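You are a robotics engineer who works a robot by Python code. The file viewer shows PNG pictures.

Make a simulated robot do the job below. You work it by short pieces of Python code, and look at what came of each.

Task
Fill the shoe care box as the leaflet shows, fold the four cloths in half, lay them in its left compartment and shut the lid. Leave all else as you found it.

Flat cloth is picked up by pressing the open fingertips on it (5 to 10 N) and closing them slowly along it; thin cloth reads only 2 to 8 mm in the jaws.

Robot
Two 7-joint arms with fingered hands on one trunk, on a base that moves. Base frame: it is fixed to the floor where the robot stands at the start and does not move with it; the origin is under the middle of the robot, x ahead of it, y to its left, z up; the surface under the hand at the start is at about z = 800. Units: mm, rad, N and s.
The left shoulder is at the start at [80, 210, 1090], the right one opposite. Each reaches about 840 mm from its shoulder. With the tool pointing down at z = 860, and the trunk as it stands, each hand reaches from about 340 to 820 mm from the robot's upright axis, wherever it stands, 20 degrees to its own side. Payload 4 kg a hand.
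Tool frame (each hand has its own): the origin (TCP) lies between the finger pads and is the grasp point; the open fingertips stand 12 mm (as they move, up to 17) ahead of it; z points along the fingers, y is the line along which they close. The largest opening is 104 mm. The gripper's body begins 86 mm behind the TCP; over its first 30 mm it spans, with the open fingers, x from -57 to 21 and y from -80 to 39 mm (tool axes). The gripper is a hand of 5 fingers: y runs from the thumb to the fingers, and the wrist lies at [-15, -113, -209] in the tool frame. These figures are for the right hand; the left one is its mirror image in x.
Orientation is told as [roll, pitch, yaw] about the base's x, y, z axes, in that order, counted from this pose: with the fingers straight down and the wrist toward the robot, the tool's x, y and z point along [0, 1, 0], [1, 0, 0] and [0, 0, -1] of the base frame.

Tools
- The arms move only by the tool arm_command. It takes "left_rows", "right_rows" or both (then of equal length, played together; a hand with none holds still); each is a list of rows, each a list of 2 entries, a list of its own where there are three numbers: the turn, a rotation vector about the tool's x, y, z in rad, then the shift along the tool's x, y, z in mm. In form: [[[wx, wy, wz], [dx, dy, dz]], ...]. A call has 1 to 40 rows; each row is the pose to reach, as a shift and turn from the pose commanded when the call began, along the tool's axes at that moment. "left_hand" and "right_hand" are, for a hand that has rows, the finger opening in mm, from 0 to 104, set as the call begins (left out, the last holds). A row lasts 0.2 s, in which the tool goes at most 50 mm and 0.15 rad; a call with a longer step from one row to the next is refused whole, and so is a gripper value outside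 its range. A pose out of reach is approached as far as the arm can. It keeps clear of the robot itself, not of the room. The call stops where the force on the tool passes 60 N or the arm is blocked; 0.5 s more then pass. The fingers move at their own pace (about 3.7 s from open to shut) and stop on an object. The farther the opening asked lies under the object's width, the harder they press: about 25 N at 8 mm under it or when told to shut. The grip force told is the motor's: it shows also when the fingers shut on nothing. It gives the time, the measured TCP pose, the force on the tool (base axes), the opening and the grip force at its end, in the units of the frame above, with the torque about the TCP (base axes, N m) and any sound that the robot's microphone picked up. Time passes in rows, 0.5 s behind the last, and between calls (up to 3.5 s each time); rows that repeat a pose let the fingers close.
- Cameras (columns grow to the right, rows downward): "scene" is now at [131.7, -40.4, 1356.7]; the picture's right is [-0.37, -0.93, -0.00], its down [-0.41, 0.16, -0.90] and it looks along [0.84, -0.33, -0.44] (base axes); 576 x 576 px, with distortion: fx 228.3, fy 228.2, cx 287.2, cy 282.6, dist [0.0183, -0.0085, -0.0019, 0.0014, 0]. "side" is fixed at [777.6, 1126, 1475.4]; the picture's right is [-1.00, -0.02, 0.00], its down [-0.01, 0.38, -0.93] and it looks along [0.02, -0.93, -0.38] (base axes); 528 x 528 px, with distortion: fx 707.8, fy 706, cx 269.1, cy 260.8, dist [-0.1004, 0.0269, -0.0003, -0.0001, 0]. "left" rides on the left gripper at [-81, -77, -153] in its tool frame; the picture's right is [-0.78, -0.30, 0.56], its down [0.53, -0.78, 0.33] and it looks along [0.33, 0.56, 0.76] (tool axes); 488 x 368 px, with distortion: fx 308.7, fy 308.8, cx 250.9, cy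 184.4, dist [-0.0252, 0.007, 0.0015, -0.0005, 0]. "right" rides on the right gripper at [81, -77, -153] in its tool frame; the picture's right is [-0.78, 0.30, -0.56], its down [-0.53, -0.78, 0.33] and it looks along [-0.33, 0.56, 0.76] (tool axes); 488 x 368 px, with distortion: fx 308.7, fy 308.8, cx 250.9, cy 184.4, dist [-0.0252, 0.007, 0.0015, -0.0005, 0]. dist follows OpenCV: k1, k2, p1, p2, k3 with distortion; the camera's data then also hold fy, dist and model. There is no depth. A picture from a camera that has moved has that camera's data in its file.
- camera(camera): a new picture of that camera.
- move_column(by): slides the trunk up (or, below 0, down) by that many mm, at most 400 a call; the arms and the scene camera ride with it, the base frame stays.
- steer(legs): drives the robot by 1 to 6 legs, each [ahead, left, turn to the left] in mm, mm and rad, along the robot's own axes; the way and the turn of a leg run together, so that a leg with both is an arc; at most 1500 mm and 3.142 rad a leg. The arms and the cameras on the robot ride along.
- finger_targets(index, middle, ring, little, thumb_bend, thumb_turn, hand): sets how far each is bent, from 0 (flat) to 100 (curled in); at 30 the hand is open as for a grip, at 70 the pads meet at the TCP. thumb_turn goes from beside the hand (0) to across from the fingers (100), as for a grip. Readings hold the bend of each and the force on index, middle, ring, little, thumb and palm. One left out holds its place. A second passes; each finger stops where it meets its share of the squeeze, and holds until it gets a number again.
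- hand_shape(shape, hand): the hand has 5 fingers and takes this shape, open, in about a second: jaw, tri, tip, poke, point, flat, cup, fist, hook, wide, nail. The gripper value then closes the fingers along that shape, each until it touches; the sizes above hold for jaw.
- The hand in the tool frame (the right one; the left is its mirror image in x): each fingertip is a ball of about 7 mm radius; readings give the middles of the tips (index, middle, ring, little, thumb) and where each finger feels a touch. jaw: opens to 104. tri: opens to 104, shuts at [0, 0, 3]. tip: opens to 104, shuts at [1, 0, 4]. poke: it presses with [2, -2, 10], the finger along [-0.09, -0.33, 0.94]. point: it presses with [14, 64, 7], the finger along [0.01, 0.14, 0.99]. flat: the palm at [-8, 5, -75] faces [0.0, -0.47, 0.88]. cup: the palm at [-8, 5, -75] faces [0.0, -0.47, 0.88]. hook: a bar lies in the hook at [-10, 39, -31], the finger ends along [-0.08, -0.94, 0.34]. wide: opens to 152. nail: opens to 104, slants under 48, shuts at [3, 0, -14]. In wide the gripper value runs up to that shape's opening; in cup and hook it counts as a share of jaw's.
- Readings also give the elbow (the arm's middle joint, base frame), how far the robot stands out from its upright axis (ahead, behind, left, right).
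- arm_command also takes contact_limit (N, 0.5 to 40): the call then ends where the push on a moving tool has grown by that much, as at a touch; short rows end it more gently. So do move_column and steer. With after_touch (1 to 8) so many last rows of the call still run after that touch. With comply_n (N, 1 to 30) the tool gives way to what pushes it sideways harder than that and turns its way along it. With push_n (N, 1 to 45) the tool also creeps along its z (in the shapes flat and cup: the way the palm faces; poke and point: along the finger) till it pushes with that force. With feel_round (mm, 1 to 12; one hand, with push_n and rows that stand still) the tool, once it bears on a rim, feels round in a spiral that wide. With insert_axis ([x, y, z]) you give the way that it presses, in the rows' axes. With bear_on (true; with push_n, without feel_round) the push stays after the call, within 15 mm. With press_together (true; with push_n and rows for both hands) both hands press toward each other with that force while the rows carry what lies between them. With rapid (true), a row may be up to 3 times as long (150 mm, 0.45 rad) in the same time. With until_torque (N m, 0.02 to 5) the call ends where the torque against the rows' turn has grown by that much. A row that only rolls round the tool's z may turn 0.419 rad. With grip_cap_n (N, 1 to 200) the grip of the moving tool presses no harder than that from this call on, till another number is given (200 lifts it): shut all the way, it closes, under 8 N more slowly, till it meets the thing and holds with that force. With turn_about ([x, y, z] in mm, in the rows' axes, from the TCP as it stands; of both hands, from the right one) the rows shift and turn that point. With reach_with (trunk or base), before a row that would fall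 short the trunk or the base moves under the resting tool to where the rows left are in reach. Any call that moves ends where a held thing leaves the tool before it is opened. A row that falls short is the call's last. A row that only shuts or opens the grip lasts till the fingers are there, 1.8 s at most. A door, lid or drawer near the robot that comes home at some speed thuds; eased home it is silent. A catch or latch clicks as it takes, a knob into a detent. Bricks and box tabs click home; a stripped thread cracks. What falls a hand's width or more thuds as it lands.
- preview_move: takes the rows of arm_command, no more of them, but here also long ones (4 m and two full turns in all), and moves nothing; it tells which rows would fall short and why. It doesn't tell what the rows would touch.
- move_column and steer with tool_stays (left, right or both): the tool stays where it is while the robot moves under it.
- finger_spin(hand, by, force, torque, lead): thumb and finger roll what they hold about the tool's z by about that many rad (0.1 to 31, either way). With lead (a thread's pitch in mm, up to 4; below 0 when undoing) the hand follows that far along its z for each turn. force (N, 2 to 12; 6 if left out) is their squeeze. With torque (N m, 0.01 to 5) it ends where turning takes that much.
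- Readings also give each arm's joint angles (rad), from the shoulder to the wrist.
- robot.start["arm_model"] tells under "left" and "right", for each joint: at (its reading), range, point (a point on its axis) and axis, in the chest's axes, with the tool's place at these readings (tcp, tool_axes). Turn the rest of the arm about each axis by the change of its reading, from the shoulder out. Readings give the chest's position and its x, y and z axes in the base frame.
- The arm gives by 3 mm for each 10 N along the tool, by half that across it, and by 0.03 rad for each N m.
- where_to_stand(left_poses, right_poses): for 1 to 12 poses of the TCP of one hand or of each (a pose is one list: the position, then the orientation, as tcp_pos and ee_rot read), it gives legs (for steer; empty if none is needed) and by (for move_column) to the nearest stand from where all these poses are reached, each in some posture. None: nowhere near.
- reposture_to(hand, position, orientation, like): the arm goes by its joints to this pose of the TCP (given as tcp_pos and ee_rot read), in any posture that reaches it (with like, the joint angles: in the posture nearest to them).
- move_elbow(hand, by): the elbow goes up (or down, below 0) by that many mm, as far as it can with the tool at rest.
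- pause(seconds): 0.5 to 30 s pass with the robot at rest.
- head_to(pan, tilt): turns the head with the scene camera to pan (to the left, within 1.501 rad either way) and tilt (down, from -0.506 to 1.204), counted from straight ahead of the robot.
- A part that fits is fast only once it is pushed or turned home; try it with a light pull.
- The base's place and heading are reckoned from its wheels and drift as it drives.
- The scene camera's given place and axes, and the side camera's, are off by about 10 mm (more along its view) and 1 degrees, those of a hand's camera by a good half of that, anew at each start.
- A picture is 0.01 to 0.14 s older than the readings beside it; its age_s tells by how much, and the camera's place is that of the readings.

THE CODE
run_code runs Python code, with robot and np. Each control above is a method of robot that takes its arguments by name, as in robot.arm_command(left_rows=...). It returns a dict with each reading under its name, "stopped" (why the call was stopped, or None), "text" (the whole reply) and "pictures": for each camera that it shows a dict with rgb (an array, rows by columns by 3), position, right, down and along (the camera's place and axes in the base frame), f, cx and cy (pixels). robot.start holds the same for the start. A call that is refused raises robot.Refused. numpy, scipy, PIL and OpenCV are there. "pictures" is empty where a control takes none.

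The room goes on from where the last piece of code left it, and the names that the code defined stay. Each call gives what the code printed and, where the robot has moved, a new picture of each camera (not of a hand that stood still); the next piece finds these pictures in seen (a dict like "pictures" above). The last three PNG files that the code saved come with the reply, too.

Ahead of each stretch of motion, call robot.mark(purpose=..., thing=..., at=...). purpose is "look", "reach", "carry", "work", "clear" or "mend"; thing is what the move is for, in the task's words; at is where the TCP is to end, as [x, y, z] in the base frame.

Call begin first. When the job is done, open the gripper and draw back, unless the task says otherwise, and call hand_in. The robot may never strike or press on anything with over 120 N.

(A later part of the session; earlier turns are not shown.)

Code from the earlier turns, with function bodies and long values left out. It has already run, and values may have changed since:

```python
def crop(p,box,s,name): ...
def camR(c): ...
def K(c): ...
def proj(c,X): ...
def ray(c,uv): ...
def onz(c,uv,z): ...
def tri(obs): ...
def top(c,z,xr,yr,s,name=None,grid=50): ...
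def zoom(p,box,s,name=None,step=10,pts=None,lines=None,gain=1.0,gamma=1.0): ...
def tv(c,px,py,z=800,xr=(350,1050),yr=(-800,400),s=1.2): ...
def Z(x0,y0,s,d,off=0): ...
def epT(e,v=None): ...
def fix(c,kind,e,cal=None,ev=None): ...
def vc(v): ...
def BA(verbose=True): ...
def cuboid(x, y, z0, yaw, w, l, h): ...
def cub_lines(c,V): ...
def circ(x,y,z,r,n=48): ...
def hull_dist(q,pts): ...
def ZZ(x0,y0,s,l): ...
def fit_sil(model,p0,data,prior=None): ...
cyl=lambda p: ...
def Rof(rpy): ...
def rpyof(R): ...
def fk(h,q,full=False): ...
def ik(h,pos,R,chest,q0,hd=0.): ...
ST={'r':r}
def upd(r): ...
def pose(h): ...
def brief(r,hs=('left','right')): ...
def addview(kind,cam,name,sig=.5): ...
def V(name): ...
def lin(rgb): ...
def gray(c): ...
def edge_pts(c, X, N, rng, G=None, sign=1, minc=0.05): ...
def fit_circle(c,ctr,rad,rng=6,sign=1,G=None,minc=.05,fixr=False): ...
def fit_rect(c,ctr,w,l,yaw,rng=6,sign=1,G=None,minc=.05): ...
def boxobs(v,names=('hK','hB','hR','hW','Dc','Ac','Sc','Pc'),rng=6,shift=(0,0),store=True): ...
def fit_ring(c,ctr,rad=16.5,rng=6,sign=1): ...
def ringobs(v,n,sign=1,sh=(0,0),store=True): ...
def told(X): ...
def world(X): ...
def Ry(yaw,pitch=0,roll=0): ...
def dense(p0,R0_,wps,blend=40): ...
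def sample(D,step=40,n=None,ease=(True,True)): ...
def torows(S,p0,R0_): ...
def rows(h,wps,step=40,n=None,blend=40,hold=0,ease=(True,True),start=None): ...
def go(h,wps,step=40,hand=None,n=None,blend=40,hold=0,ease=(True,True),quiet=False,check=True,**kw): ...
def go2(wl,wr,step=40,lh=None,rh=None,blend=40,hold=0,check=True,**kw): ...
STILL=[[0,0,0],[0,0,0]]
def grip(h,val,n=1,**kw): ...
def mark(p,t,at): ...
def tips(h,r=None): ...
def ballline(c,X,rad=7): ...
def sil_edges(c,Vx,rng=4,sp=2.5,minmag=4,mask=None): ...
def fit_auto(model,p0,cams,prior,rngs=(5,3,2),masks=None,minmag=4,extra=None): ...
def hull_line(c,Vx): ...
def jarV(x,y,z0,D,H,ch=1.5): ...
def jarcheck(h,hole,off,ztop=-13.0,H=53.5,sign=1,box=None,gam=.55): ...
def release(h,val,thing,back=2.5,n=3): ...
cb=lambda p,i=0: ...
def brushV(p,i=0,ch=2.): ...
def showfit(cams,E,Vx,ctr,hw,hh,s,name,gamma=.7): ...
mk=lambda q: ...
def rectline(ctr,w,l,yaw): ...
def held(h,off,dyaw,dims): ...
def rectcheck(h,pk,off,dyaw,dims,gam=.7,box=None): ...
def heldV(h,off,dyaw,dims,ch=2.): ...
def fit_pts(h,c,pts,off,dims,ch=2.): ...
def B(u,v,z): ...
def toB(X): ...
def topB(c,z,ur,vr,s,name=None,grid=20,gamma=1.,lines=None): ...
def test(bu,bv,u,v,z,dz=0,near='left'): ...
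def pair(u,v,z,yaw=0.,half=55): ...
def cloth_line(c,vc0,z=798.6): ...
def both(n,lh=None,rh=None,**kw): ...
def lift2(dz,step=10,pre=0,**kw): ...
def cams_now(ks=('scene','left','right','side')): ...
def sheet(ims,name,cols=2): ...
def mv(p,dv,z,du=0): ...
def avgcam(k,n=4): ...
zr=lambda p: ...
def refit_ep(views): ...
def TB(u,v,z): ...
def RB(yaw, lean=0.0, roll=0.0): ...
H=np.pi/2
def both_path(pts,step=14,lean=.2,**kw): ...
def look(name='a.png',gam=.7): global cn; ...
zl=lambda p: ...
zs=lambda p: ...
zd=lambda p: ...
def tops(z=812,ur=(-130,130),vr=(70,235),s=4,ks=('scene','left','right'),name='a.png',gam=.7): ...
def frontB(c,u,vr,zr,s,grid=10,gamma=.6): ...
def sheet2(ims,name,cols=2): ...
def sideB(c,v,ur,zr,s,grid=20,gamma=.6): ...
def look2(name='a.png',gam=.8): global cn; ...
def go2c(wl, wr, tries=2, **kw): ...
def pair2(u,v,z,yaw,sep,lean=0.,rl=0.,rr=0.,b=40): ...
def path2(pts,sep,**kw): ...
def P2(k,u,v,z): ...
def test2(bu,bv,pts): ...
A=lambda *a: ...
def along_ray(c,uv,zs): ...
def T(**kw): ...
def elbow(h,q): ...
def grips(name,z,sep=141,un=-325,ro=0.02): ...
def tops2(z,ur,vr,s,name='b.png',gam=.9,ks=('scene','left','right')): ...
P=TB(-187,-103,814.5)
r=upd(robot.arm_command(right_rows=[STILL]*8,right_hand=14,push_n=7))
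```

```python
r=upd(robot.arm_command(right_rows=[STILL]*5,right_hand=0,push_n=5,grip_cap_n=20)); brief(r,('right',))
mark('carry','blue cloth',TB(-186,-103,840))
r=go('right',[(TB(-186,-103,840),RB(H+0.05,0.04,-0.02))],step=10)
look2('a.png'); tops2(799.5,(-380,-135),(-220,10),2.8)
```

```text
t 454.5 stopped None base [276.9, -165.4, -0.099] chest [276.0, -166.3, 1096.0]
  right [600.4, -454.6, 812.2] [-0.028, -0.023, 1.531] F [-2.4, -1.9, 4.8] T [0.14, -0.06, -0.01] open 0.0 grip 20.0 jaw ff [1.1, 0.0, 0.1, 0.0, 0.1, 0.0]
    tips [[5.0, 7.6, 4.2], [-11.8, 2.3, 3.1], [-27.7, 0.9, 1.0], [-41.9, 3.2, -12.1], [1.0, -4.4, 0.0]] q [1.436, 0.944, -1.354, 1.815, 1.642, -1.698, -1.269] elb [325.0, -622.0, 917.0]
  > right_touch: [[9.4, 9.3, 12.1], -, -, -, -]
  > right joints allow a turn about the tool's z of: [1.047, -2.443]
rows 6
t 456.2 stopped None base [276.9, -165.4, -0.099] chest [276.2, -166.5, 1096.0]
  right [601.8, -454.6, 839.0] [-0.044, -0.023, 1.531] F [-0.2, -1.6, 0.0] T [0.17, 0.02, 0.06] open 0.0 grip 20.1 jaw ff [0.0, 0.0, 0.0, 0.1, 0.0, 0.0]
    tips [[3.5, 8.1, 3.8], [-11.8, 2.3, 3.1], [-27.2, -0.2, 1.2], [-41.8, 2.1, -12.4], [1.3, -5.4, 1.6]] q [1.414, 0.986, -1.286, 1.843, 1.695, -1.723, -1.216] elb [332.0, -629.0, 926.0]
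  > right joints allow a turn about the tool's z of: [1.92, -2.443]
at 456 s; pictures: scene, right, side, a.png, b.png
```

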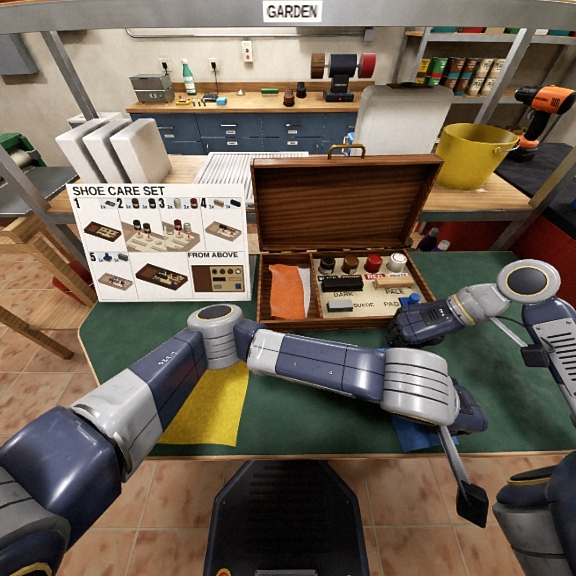

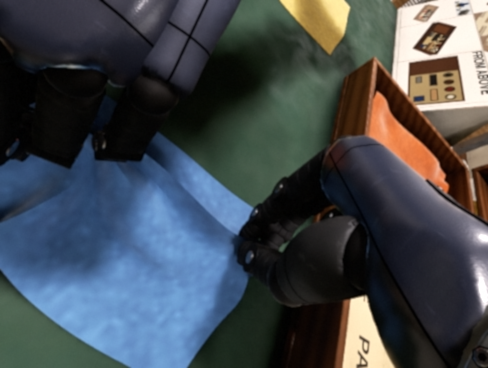

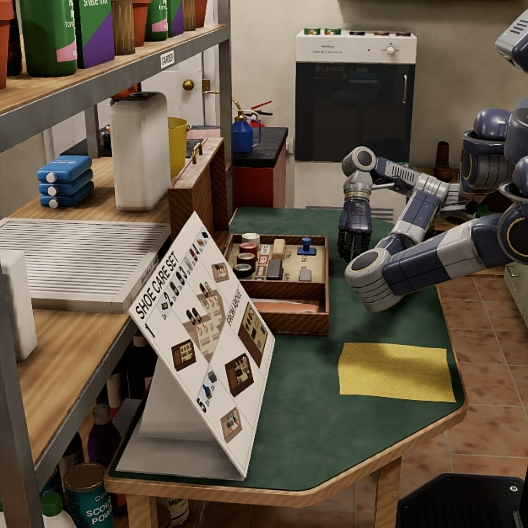

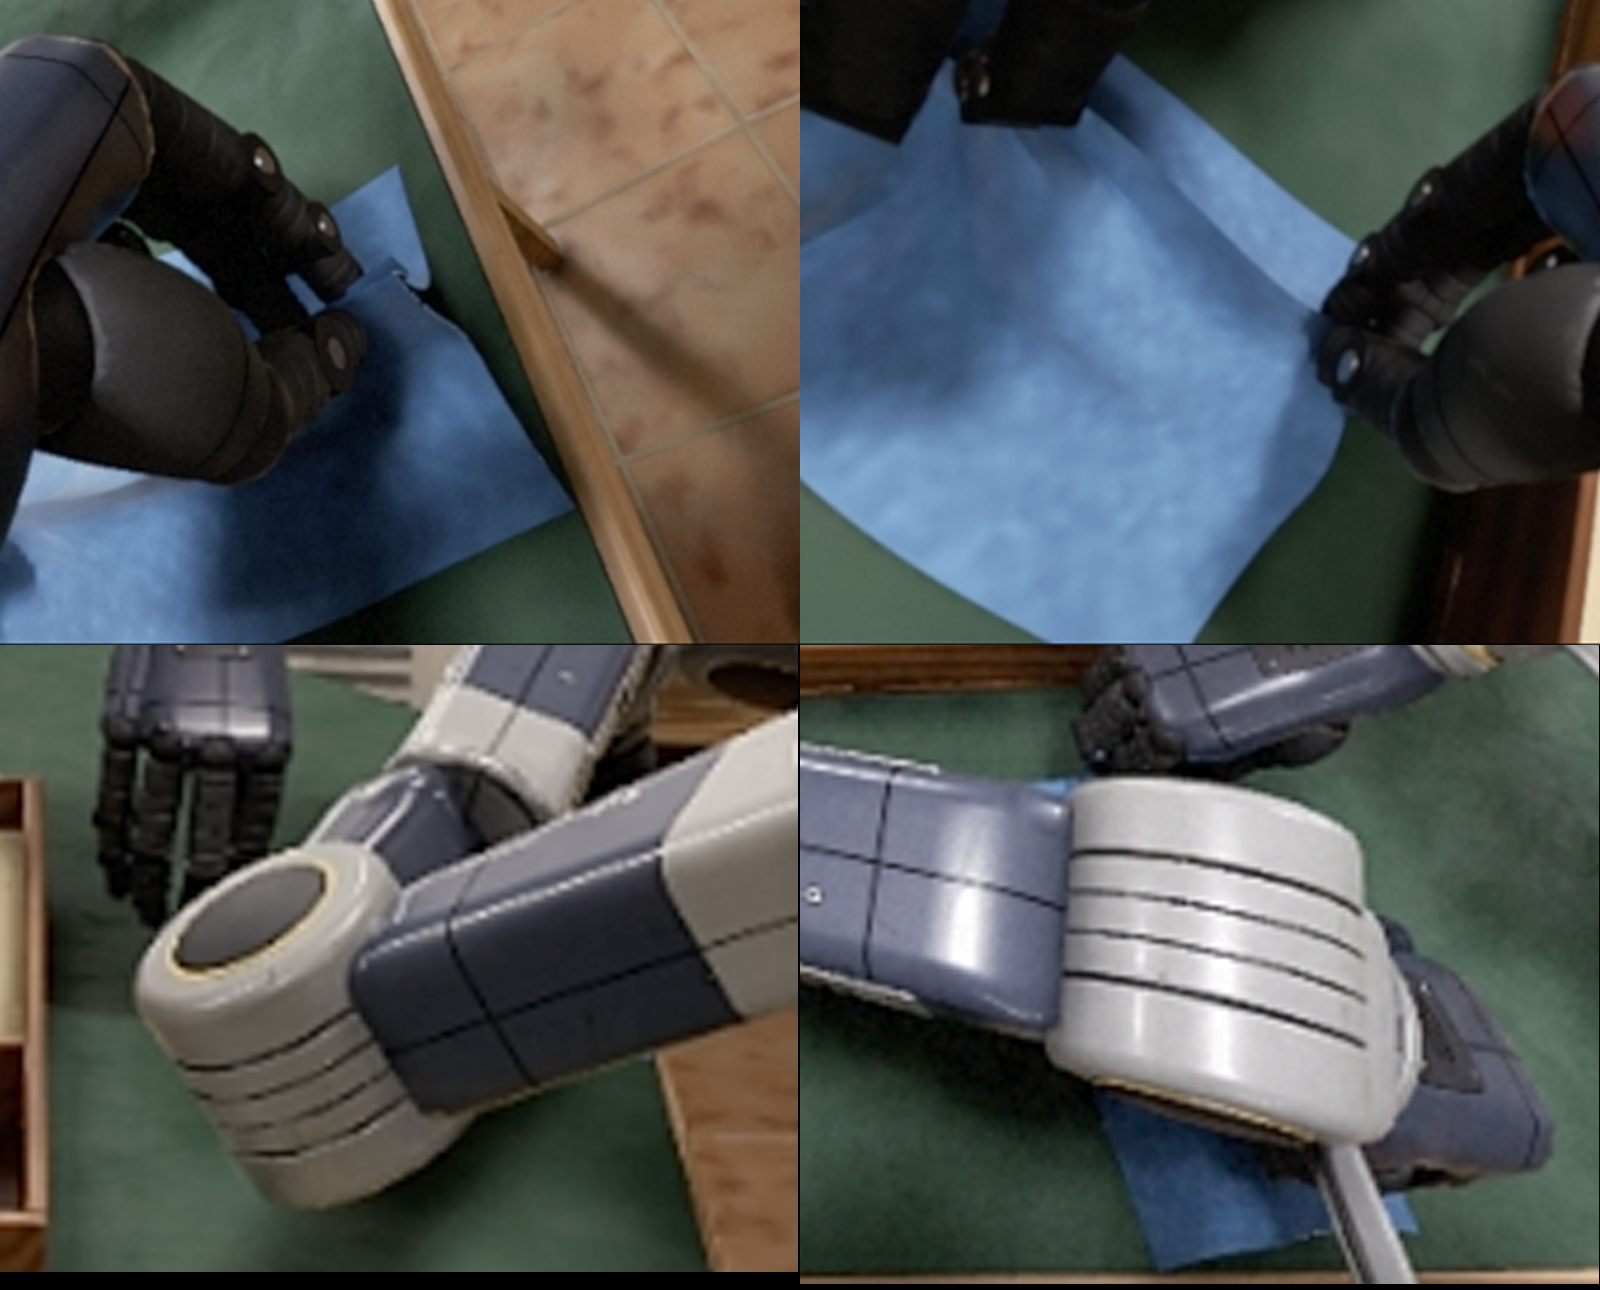

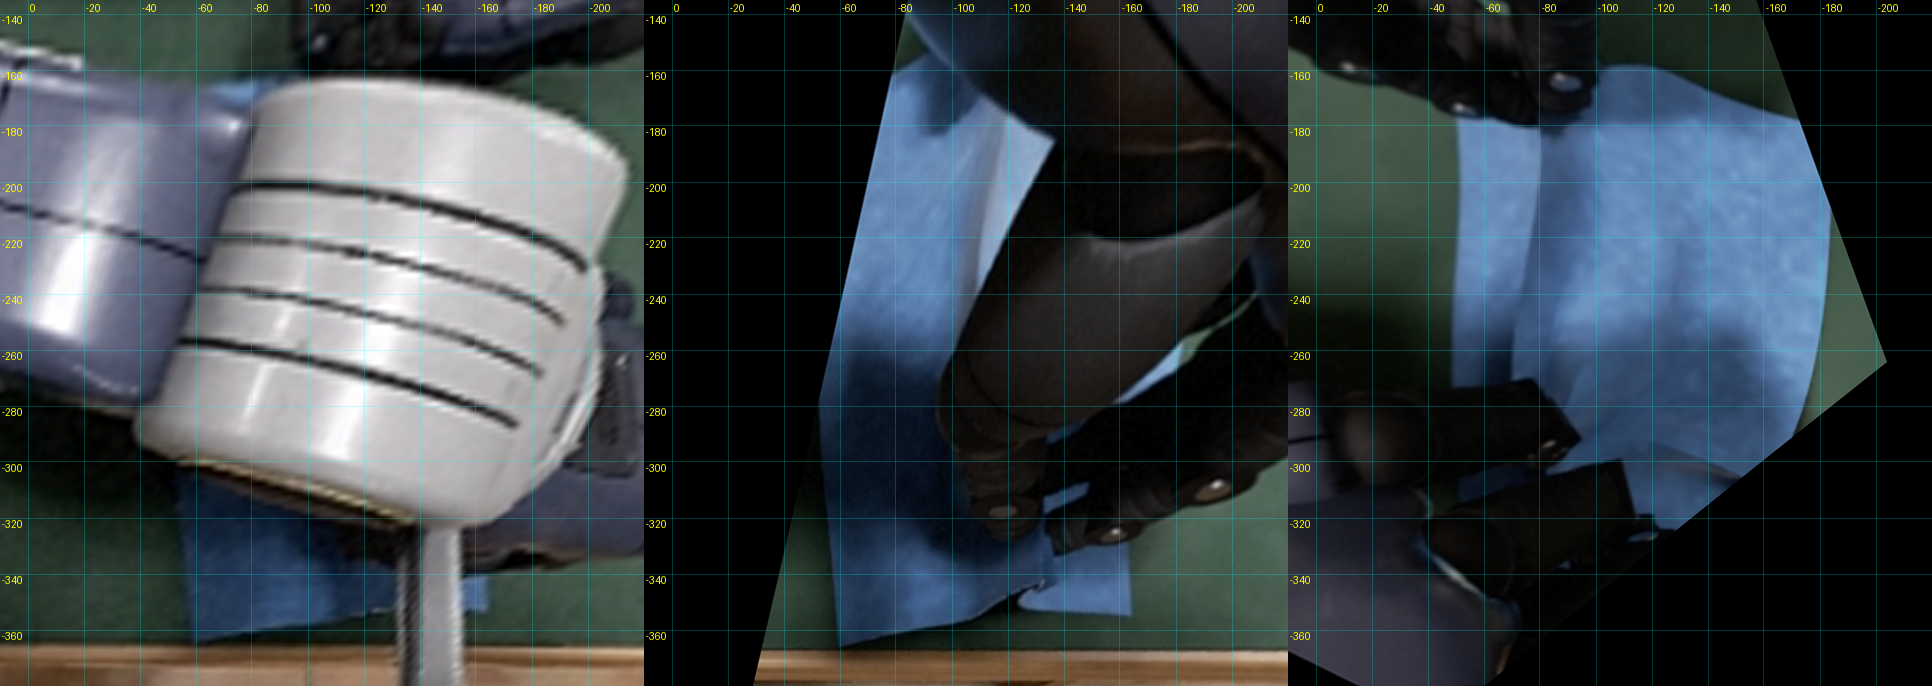

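```python
SEP=147
mark('carry','blue cloth',TB(-75,0,972))
r=path2([(-258,-105,950,.05,.05,.04,0.0,35),(-170,-70,982,.03,.1,.15,.1,50),(-2,0,972,.04,.18,.4,.25)],SEP,step=30)
look2('a.png')
```

```text
rows 16
t 460.0 stopped None base [276.9, -165.4, -0.097] chest [277.8, -165.5, 1095.5]
  left [720.9, -364.9, 972.0] [-0.014, -0.396, -1.62] F [-1.5, -1.0, 0.3] T [-0.09, -0.25, -0.05] open 1.8 grip 20.3 jaw ff [0.1, 0.0, 0.0, 0.0, 0.1, 0.1]
    tips [[-6.7, 10.6, 5.7], [11.7, 7.5, 4.7], [26.9, 1.1, -0.5], [42.4, 3.0, -12.6], [-1.4, -4.5, 0.4]] q [0.049, 1.108, -0.803, 1.412, 1.4, -1.23, -0.499] elb [636.0, 41.0, 949.0]
  right [867.5, -369.9, 971.8] [-0.171, 0.258, 1.527] F [-1.7, -1.2, 2.4] T [0.04, -0.14, 0.18] open 0.0 grip 20.3 jaw ff [0.0, 0.0, 0.0, 0.1, 0.1, 0.0]
    tips [[3.4, 7.9, 4.7], [-10.6, 4.3, 2.0], [-27.2, -0.2, 1.2], [-41.8, 2.1, -12.4], [0.7, -3.8, 2.5]] q [0.435, 1.632, -1.215, 0.925, 1.693, -1.59, -1.173] elb [584.0, -548.0, 1107.0]
  > left joints allow a turn about the tool's z of: [1.571, -3.491]
  > right joints allow a turn about the tool's z of: [1.745, -0.698]
at 460 s; pictures: scene, right, left, side, a.png
```

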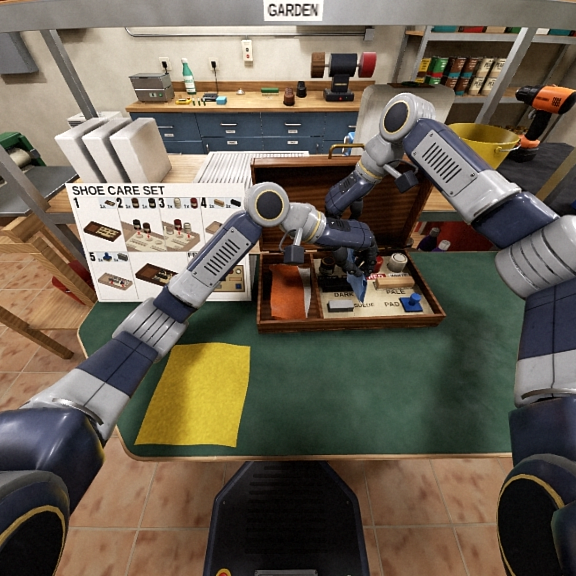

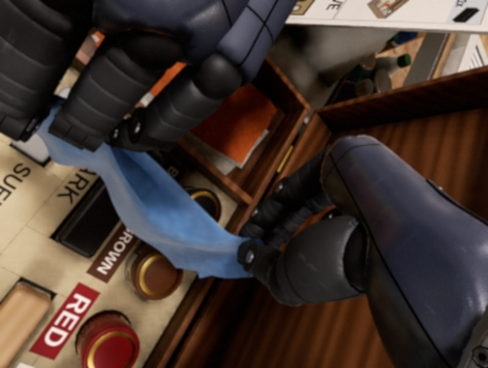

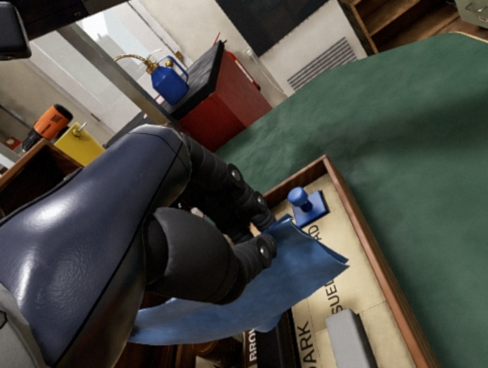

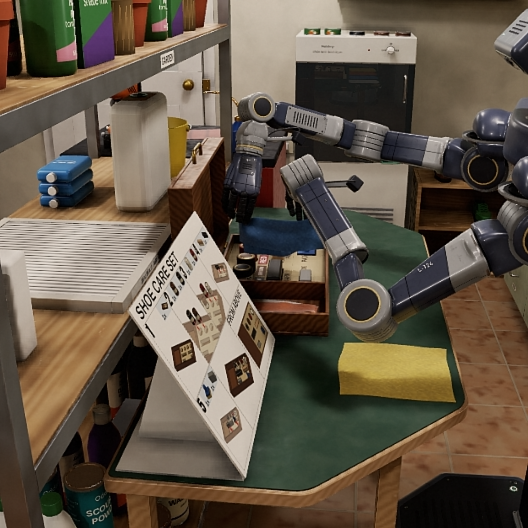

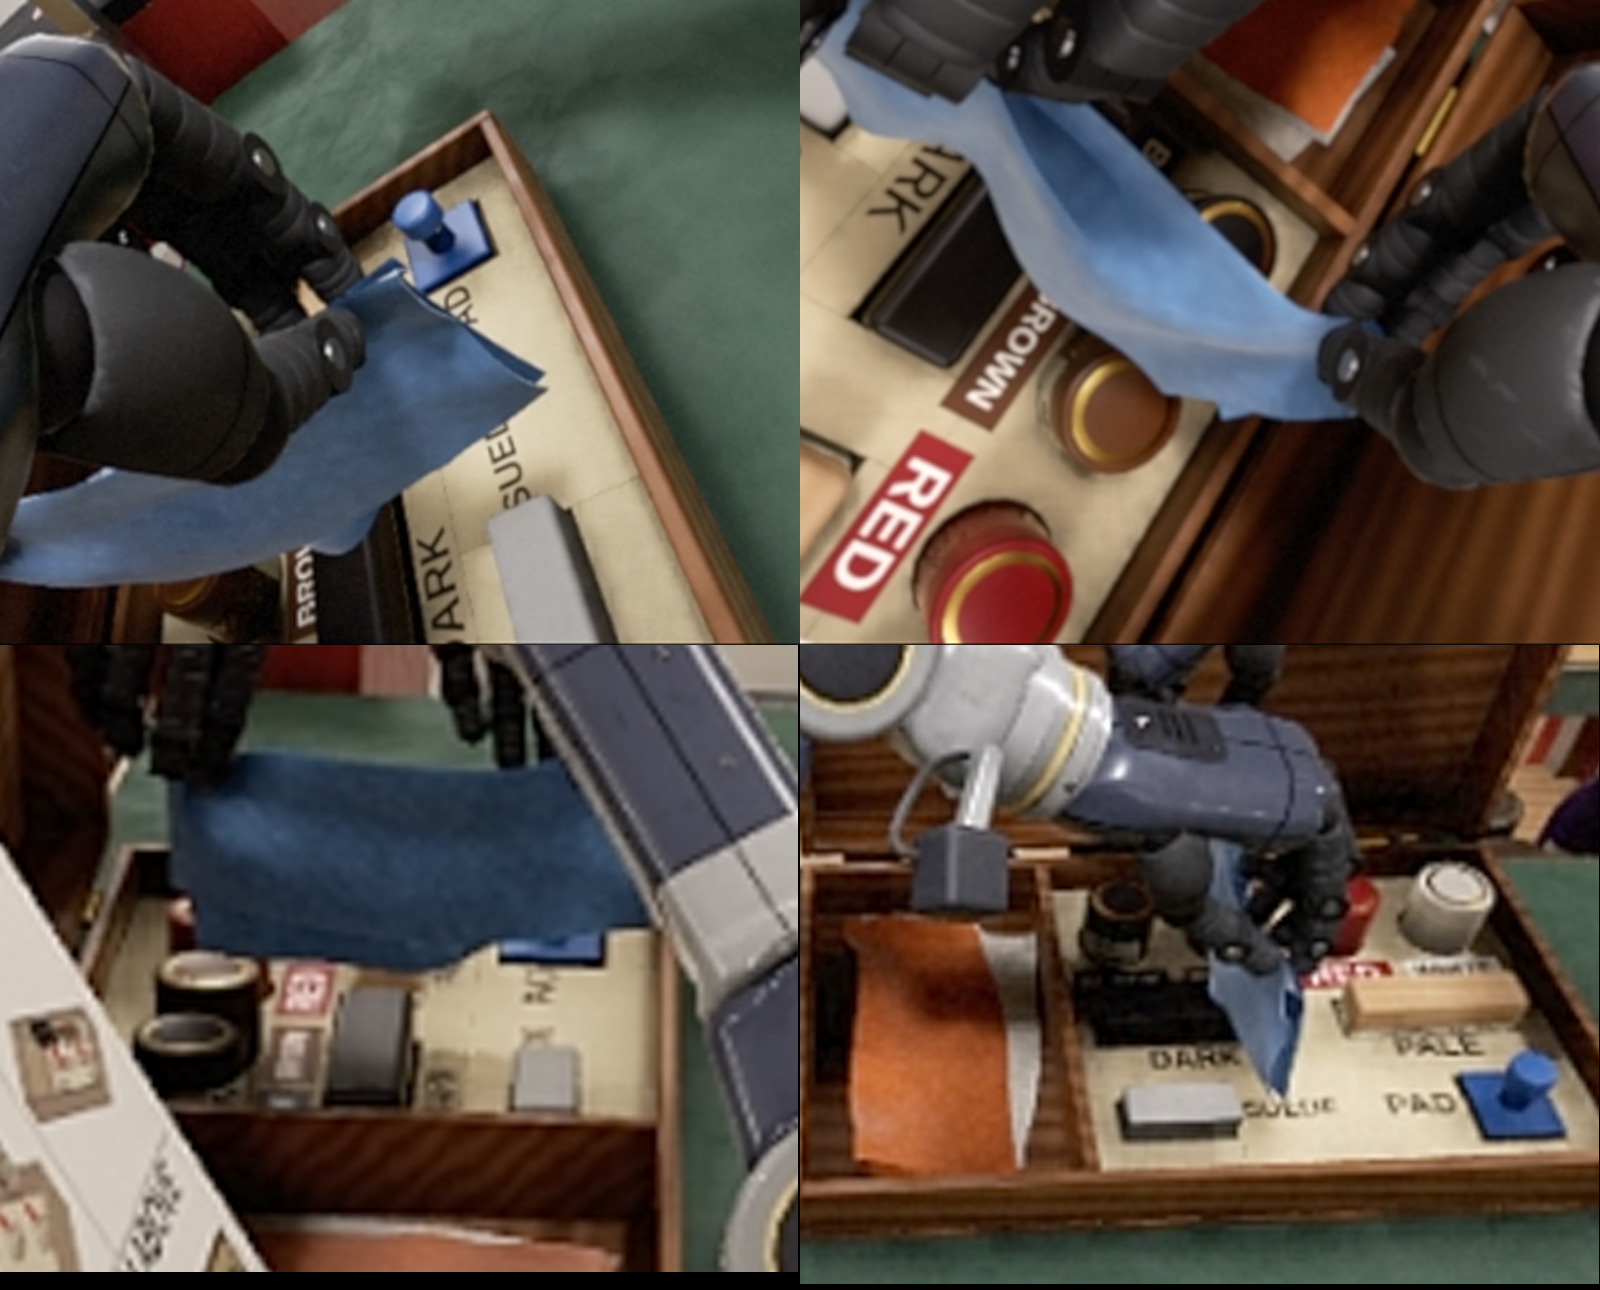

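```python
mark('carry','blue cloth',TB(-75,166,853))
r=path2([(-2,22,925,.04,.18,.4,.3,20),(-2,62,893,.04,.18,.35,.3,25),(-2,122,876,.04,.18,.25,.22)],SEP,step=20)
look('a.png')
```

```text
rows 11
t 463.1 stopped None base [276.9, -165.4, -0.099] chest [277.9, -164.8, 1095.8]
  left [730.1, -242.7, 875.6] [-0.016, -0.26, -1.606] F [-2.3, -1.5, 0.6] T [0.14, -0.46, 0.02] open 1.8 grip 19.8 jaw ff [0.0, 0.0, 0.0, 0.1, 0.0, 0.1]
    tips [[-6.7, 10.6, 5.7], [11.7, 7.5, 4.7], [26.9, 1.1, -0.5], [42.4, 3.0, -12.6], [-1.4, -4.5, 0.4]] q [0.382, 0.883, -0.906, 1.562, 1.379, -1.381, -0.691] elb [583.0, 117.0, 896.0]
  right [876.7, -248.9, 875.5] [-0.169, 0.23, 1.529] F [-1.1, 0.0, 1.8] T [-0.04, -0.26, 0.06] open 0.0 grip 19.7 jaw ff [0.0, 0.0, 0.0, 0.0, 0.1, 0.0]
    tips [[3.4, 7.9, 4.7], [-10.6, 4.3, 2.0], [-27.2, -0.2, 1.2], [-41.8, 2.1, -12.4], [0.7, -3.8, 2.5]] q [0.213, 1.461, -1.299, 0.918, 1.576, -1.356, -1.033] elb [613.0, -489.0, 1058.0]
  > left joints allow a turn about the tool's z of: [1.571, -1.92]
  > right joints allow a turn about the tool's z of: [1.571, -0.698]
at 463 s; pictures: scene, right, left, side, a.png
```

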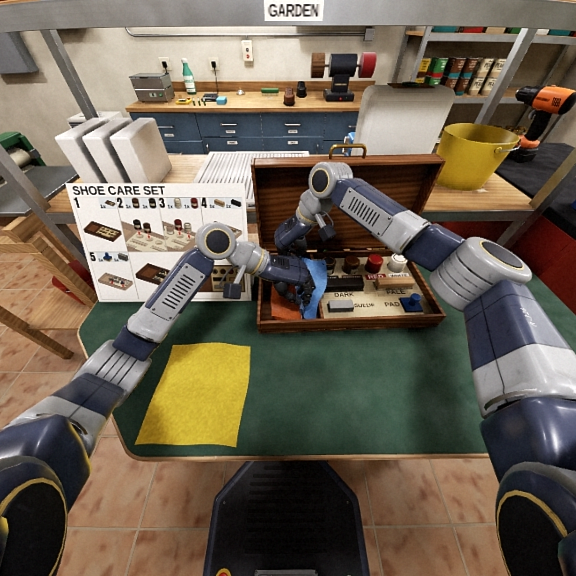

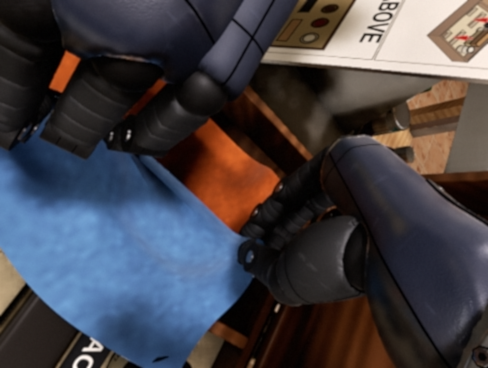

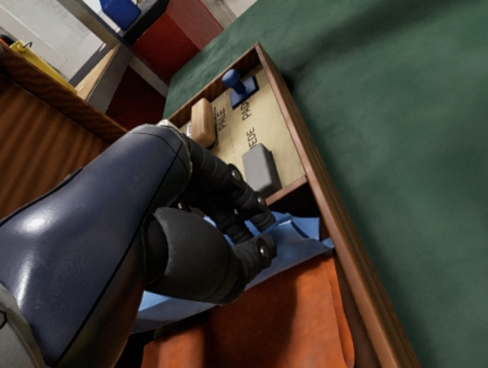

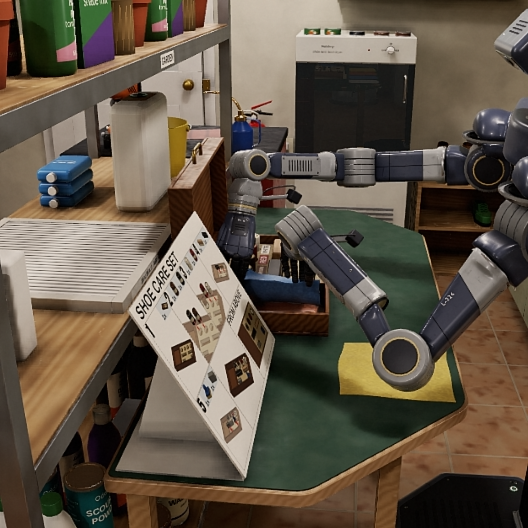

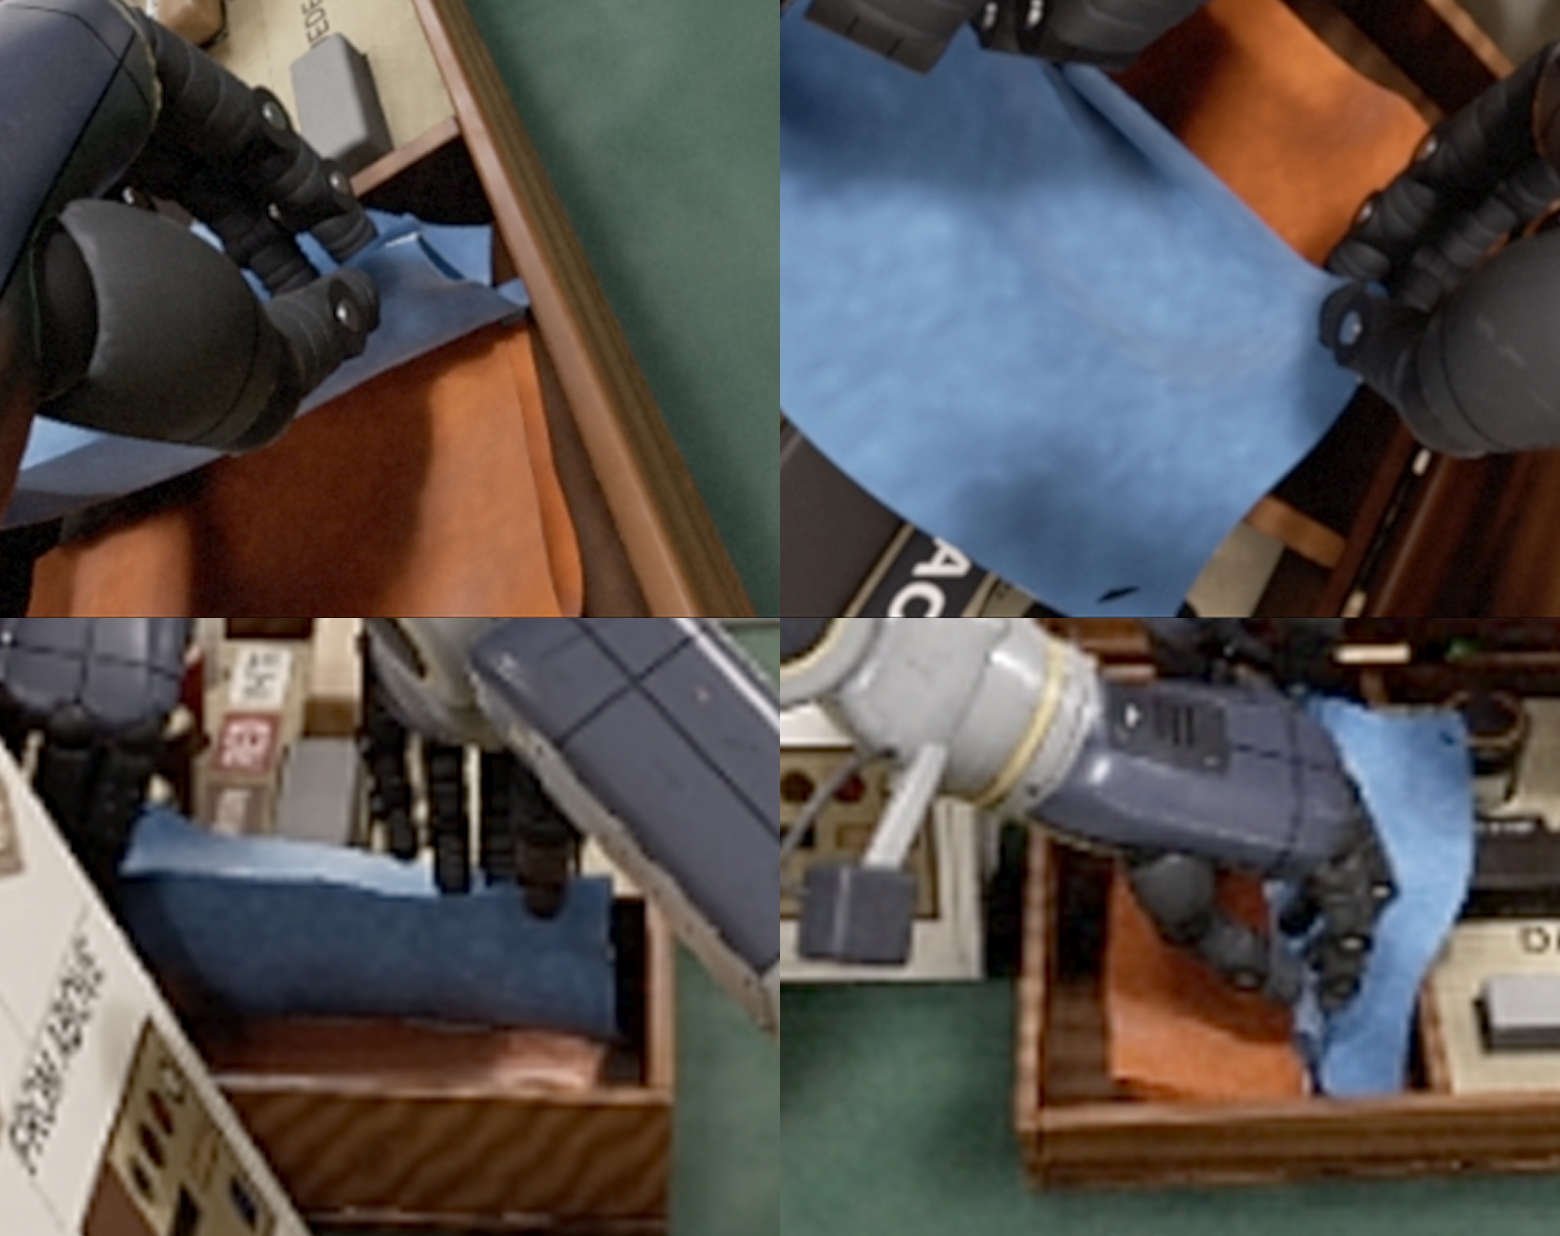

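```python
brief(ST['r']); cn=cams_now()
print(np.round(toB(world(pose('left')[0])),1),np.round(toB(world(pose('right')[0])),1))
tops(820,(-130,130),(20,235),2.8,name='a.png'); tops2(850,(-130,130),(20,235),2.8)
```

```text
t 463.1 stopped None base [276.9, -165.4, -0.099] chest [277.9, -164.8, 1095.8]
  left [730.1, -242.7, 875.6] [-0.016, -0.26, -1.606] F [-2.3, -1.5, 0.6] T [0.14, -0.46, 0.02] open 1.8 grip 19.8 jaw ff [0.0, 0.0, 0.0, 0.1, 0.0, 0.1]
    tips [[-6.7, 10.6, 5.7], [11.7, 7.5, 4.7], [26.9, 1.1, -0.5], [42.4, 3.0, -12.6], [-1.4, -4.5, 0.4]] q [0.382, 0.883, -0.906, 1.562, 1.379, -1.381, -0.691] elb [583.0, 117.0, 896.0]
  right [876.7, -248.9, 875.5] [-0.169, 0.23, 1.529] F [-1.1, 0.0, 1.8] T [-0.04, -0.26, 0.06] open 0.0 grip 19.7 jaw ff [0.0, 0.0, 0.0, 0.0, 0.1, 0.0]
    tips [[3.4, 7.9, 4.7], [-10.6, 4.3, 2.0], [-27.2, -0.2, 1.2], [-41.8, 2.1, -12.4], [0.7, -3.8, 2.5]] q [0.213, 1.461, -1.299, 0.918, 1.576, -1.356, -1.033] elb [613.0, -489.0, 1058.0]
  > left joints allow a turn about the tool's z of: [1.571, -1.92]
  > right joints allow a turn about the tool's z of: [1.571, -0.698]
[-75.9 119.1 875.6] [ 70.7 125.3 875.5]
at 463 s; pictures: a.png, b.png
```

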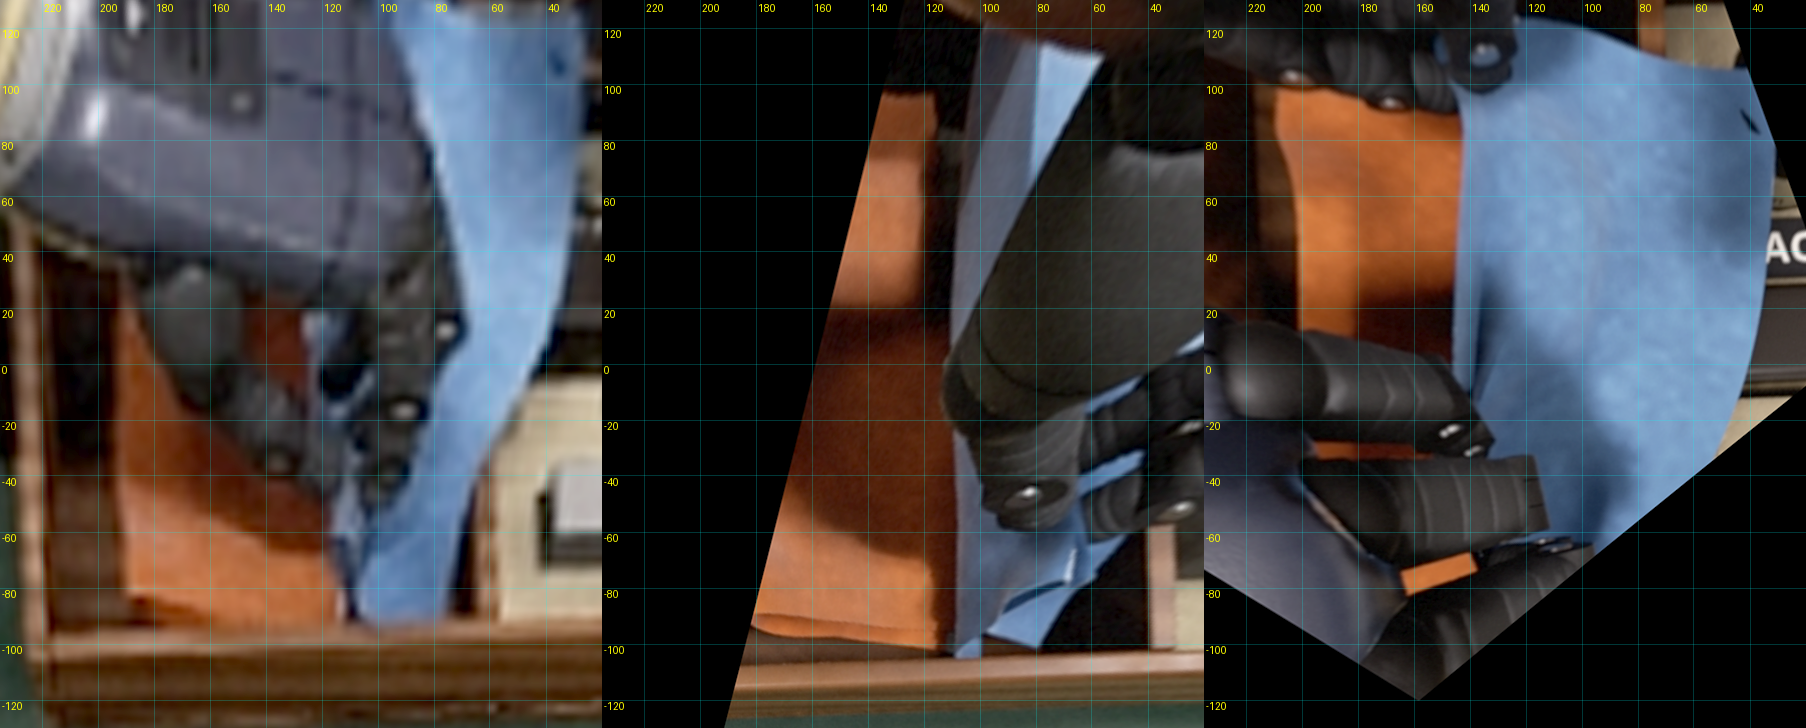

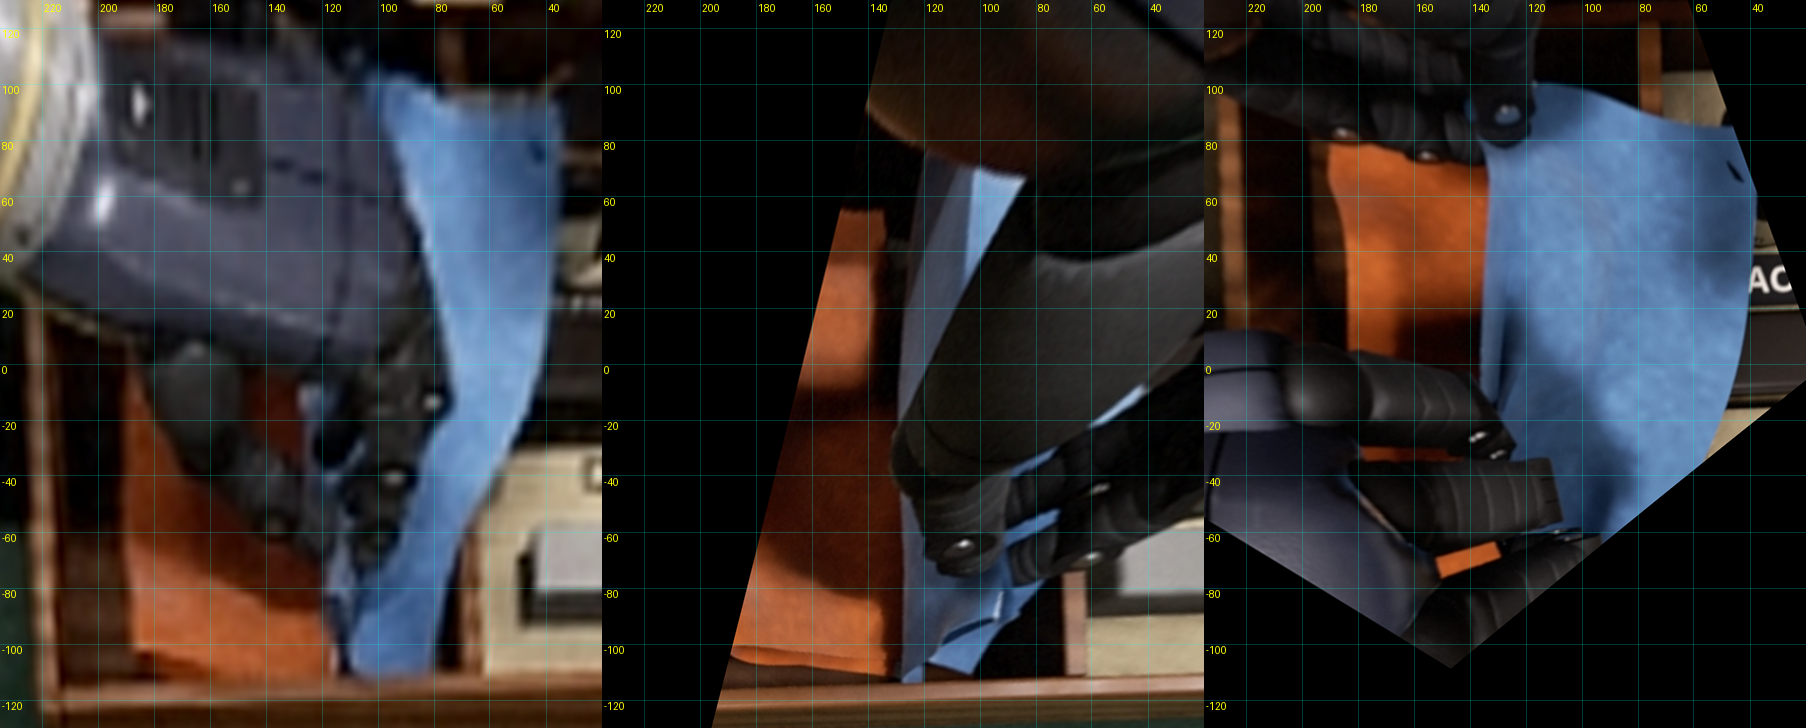

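```python
mark('carry','blue cloth',TB(-75,167,852))
r=path2([(-2,151,867,.04,.18,.18,.14,15),(-2,170,853,.04,.18,.12,.08)],SEP,step=14,contact_limit=7)
look('a.png'); tops2(826,(-130,130),(40,235),3)
```

```text
rows 7
t 466.6 stopped None base [276.9, -165.4, -0.099] chest [277.9, -164.5, 1095.8]
  left [734.1, -195.4, 852.1] [-0.003, -0.119, -1.614] F [0.2, -1.4, 0.7] T [0.22, -0.08, -0.13] open 1.8 grip 19.7 jaw ff [0.0, 0.1, 0.1, 0.1, 0.0, 0.0]
    tips [[-6.7, 10.6, 5.7], [11.7, 7.5, 4.7], [26.2, 1.8, -0.1], [42.4, 3.0, -12.6], [-1.4, -4.5, 0.4]] q [0.463, 0.89, -0.948, 1.578, 1.33, -1.489, -0.721] elb [578.0, 134.0, 898.0]
  right [881.0, -201.6, 852.8] [-0.18, 0.091, 1.527] F [-0.2, -0.5, 2.3] T [-0.02, 0.07, 0.11] open 0.0 grip 20.0 jaw ff [0.1, 0.0, 0.1, 0.0, 0.1, 0.1]
    tips [[3.4, 7.9, 4.7], [-10.7, 2.6, 3.6], [-27.2, -0.2, 1.2], [-41.8, 2.1, -12.4], [0.7, -3.8, 2.5]] q [0.166, 1.37, -1.246, 0.894, 1.58, -1.241, -1.054] elb [613.0, -474.0, 1030.0]
  > left joints allow a turn about the tool's z of: [1.571, -1.92]
  > right joints allow a turn about the tool's z of: [1.571, -0.698]
at 467 s; pictures: scene, right, left, side, a.png, b.png
```

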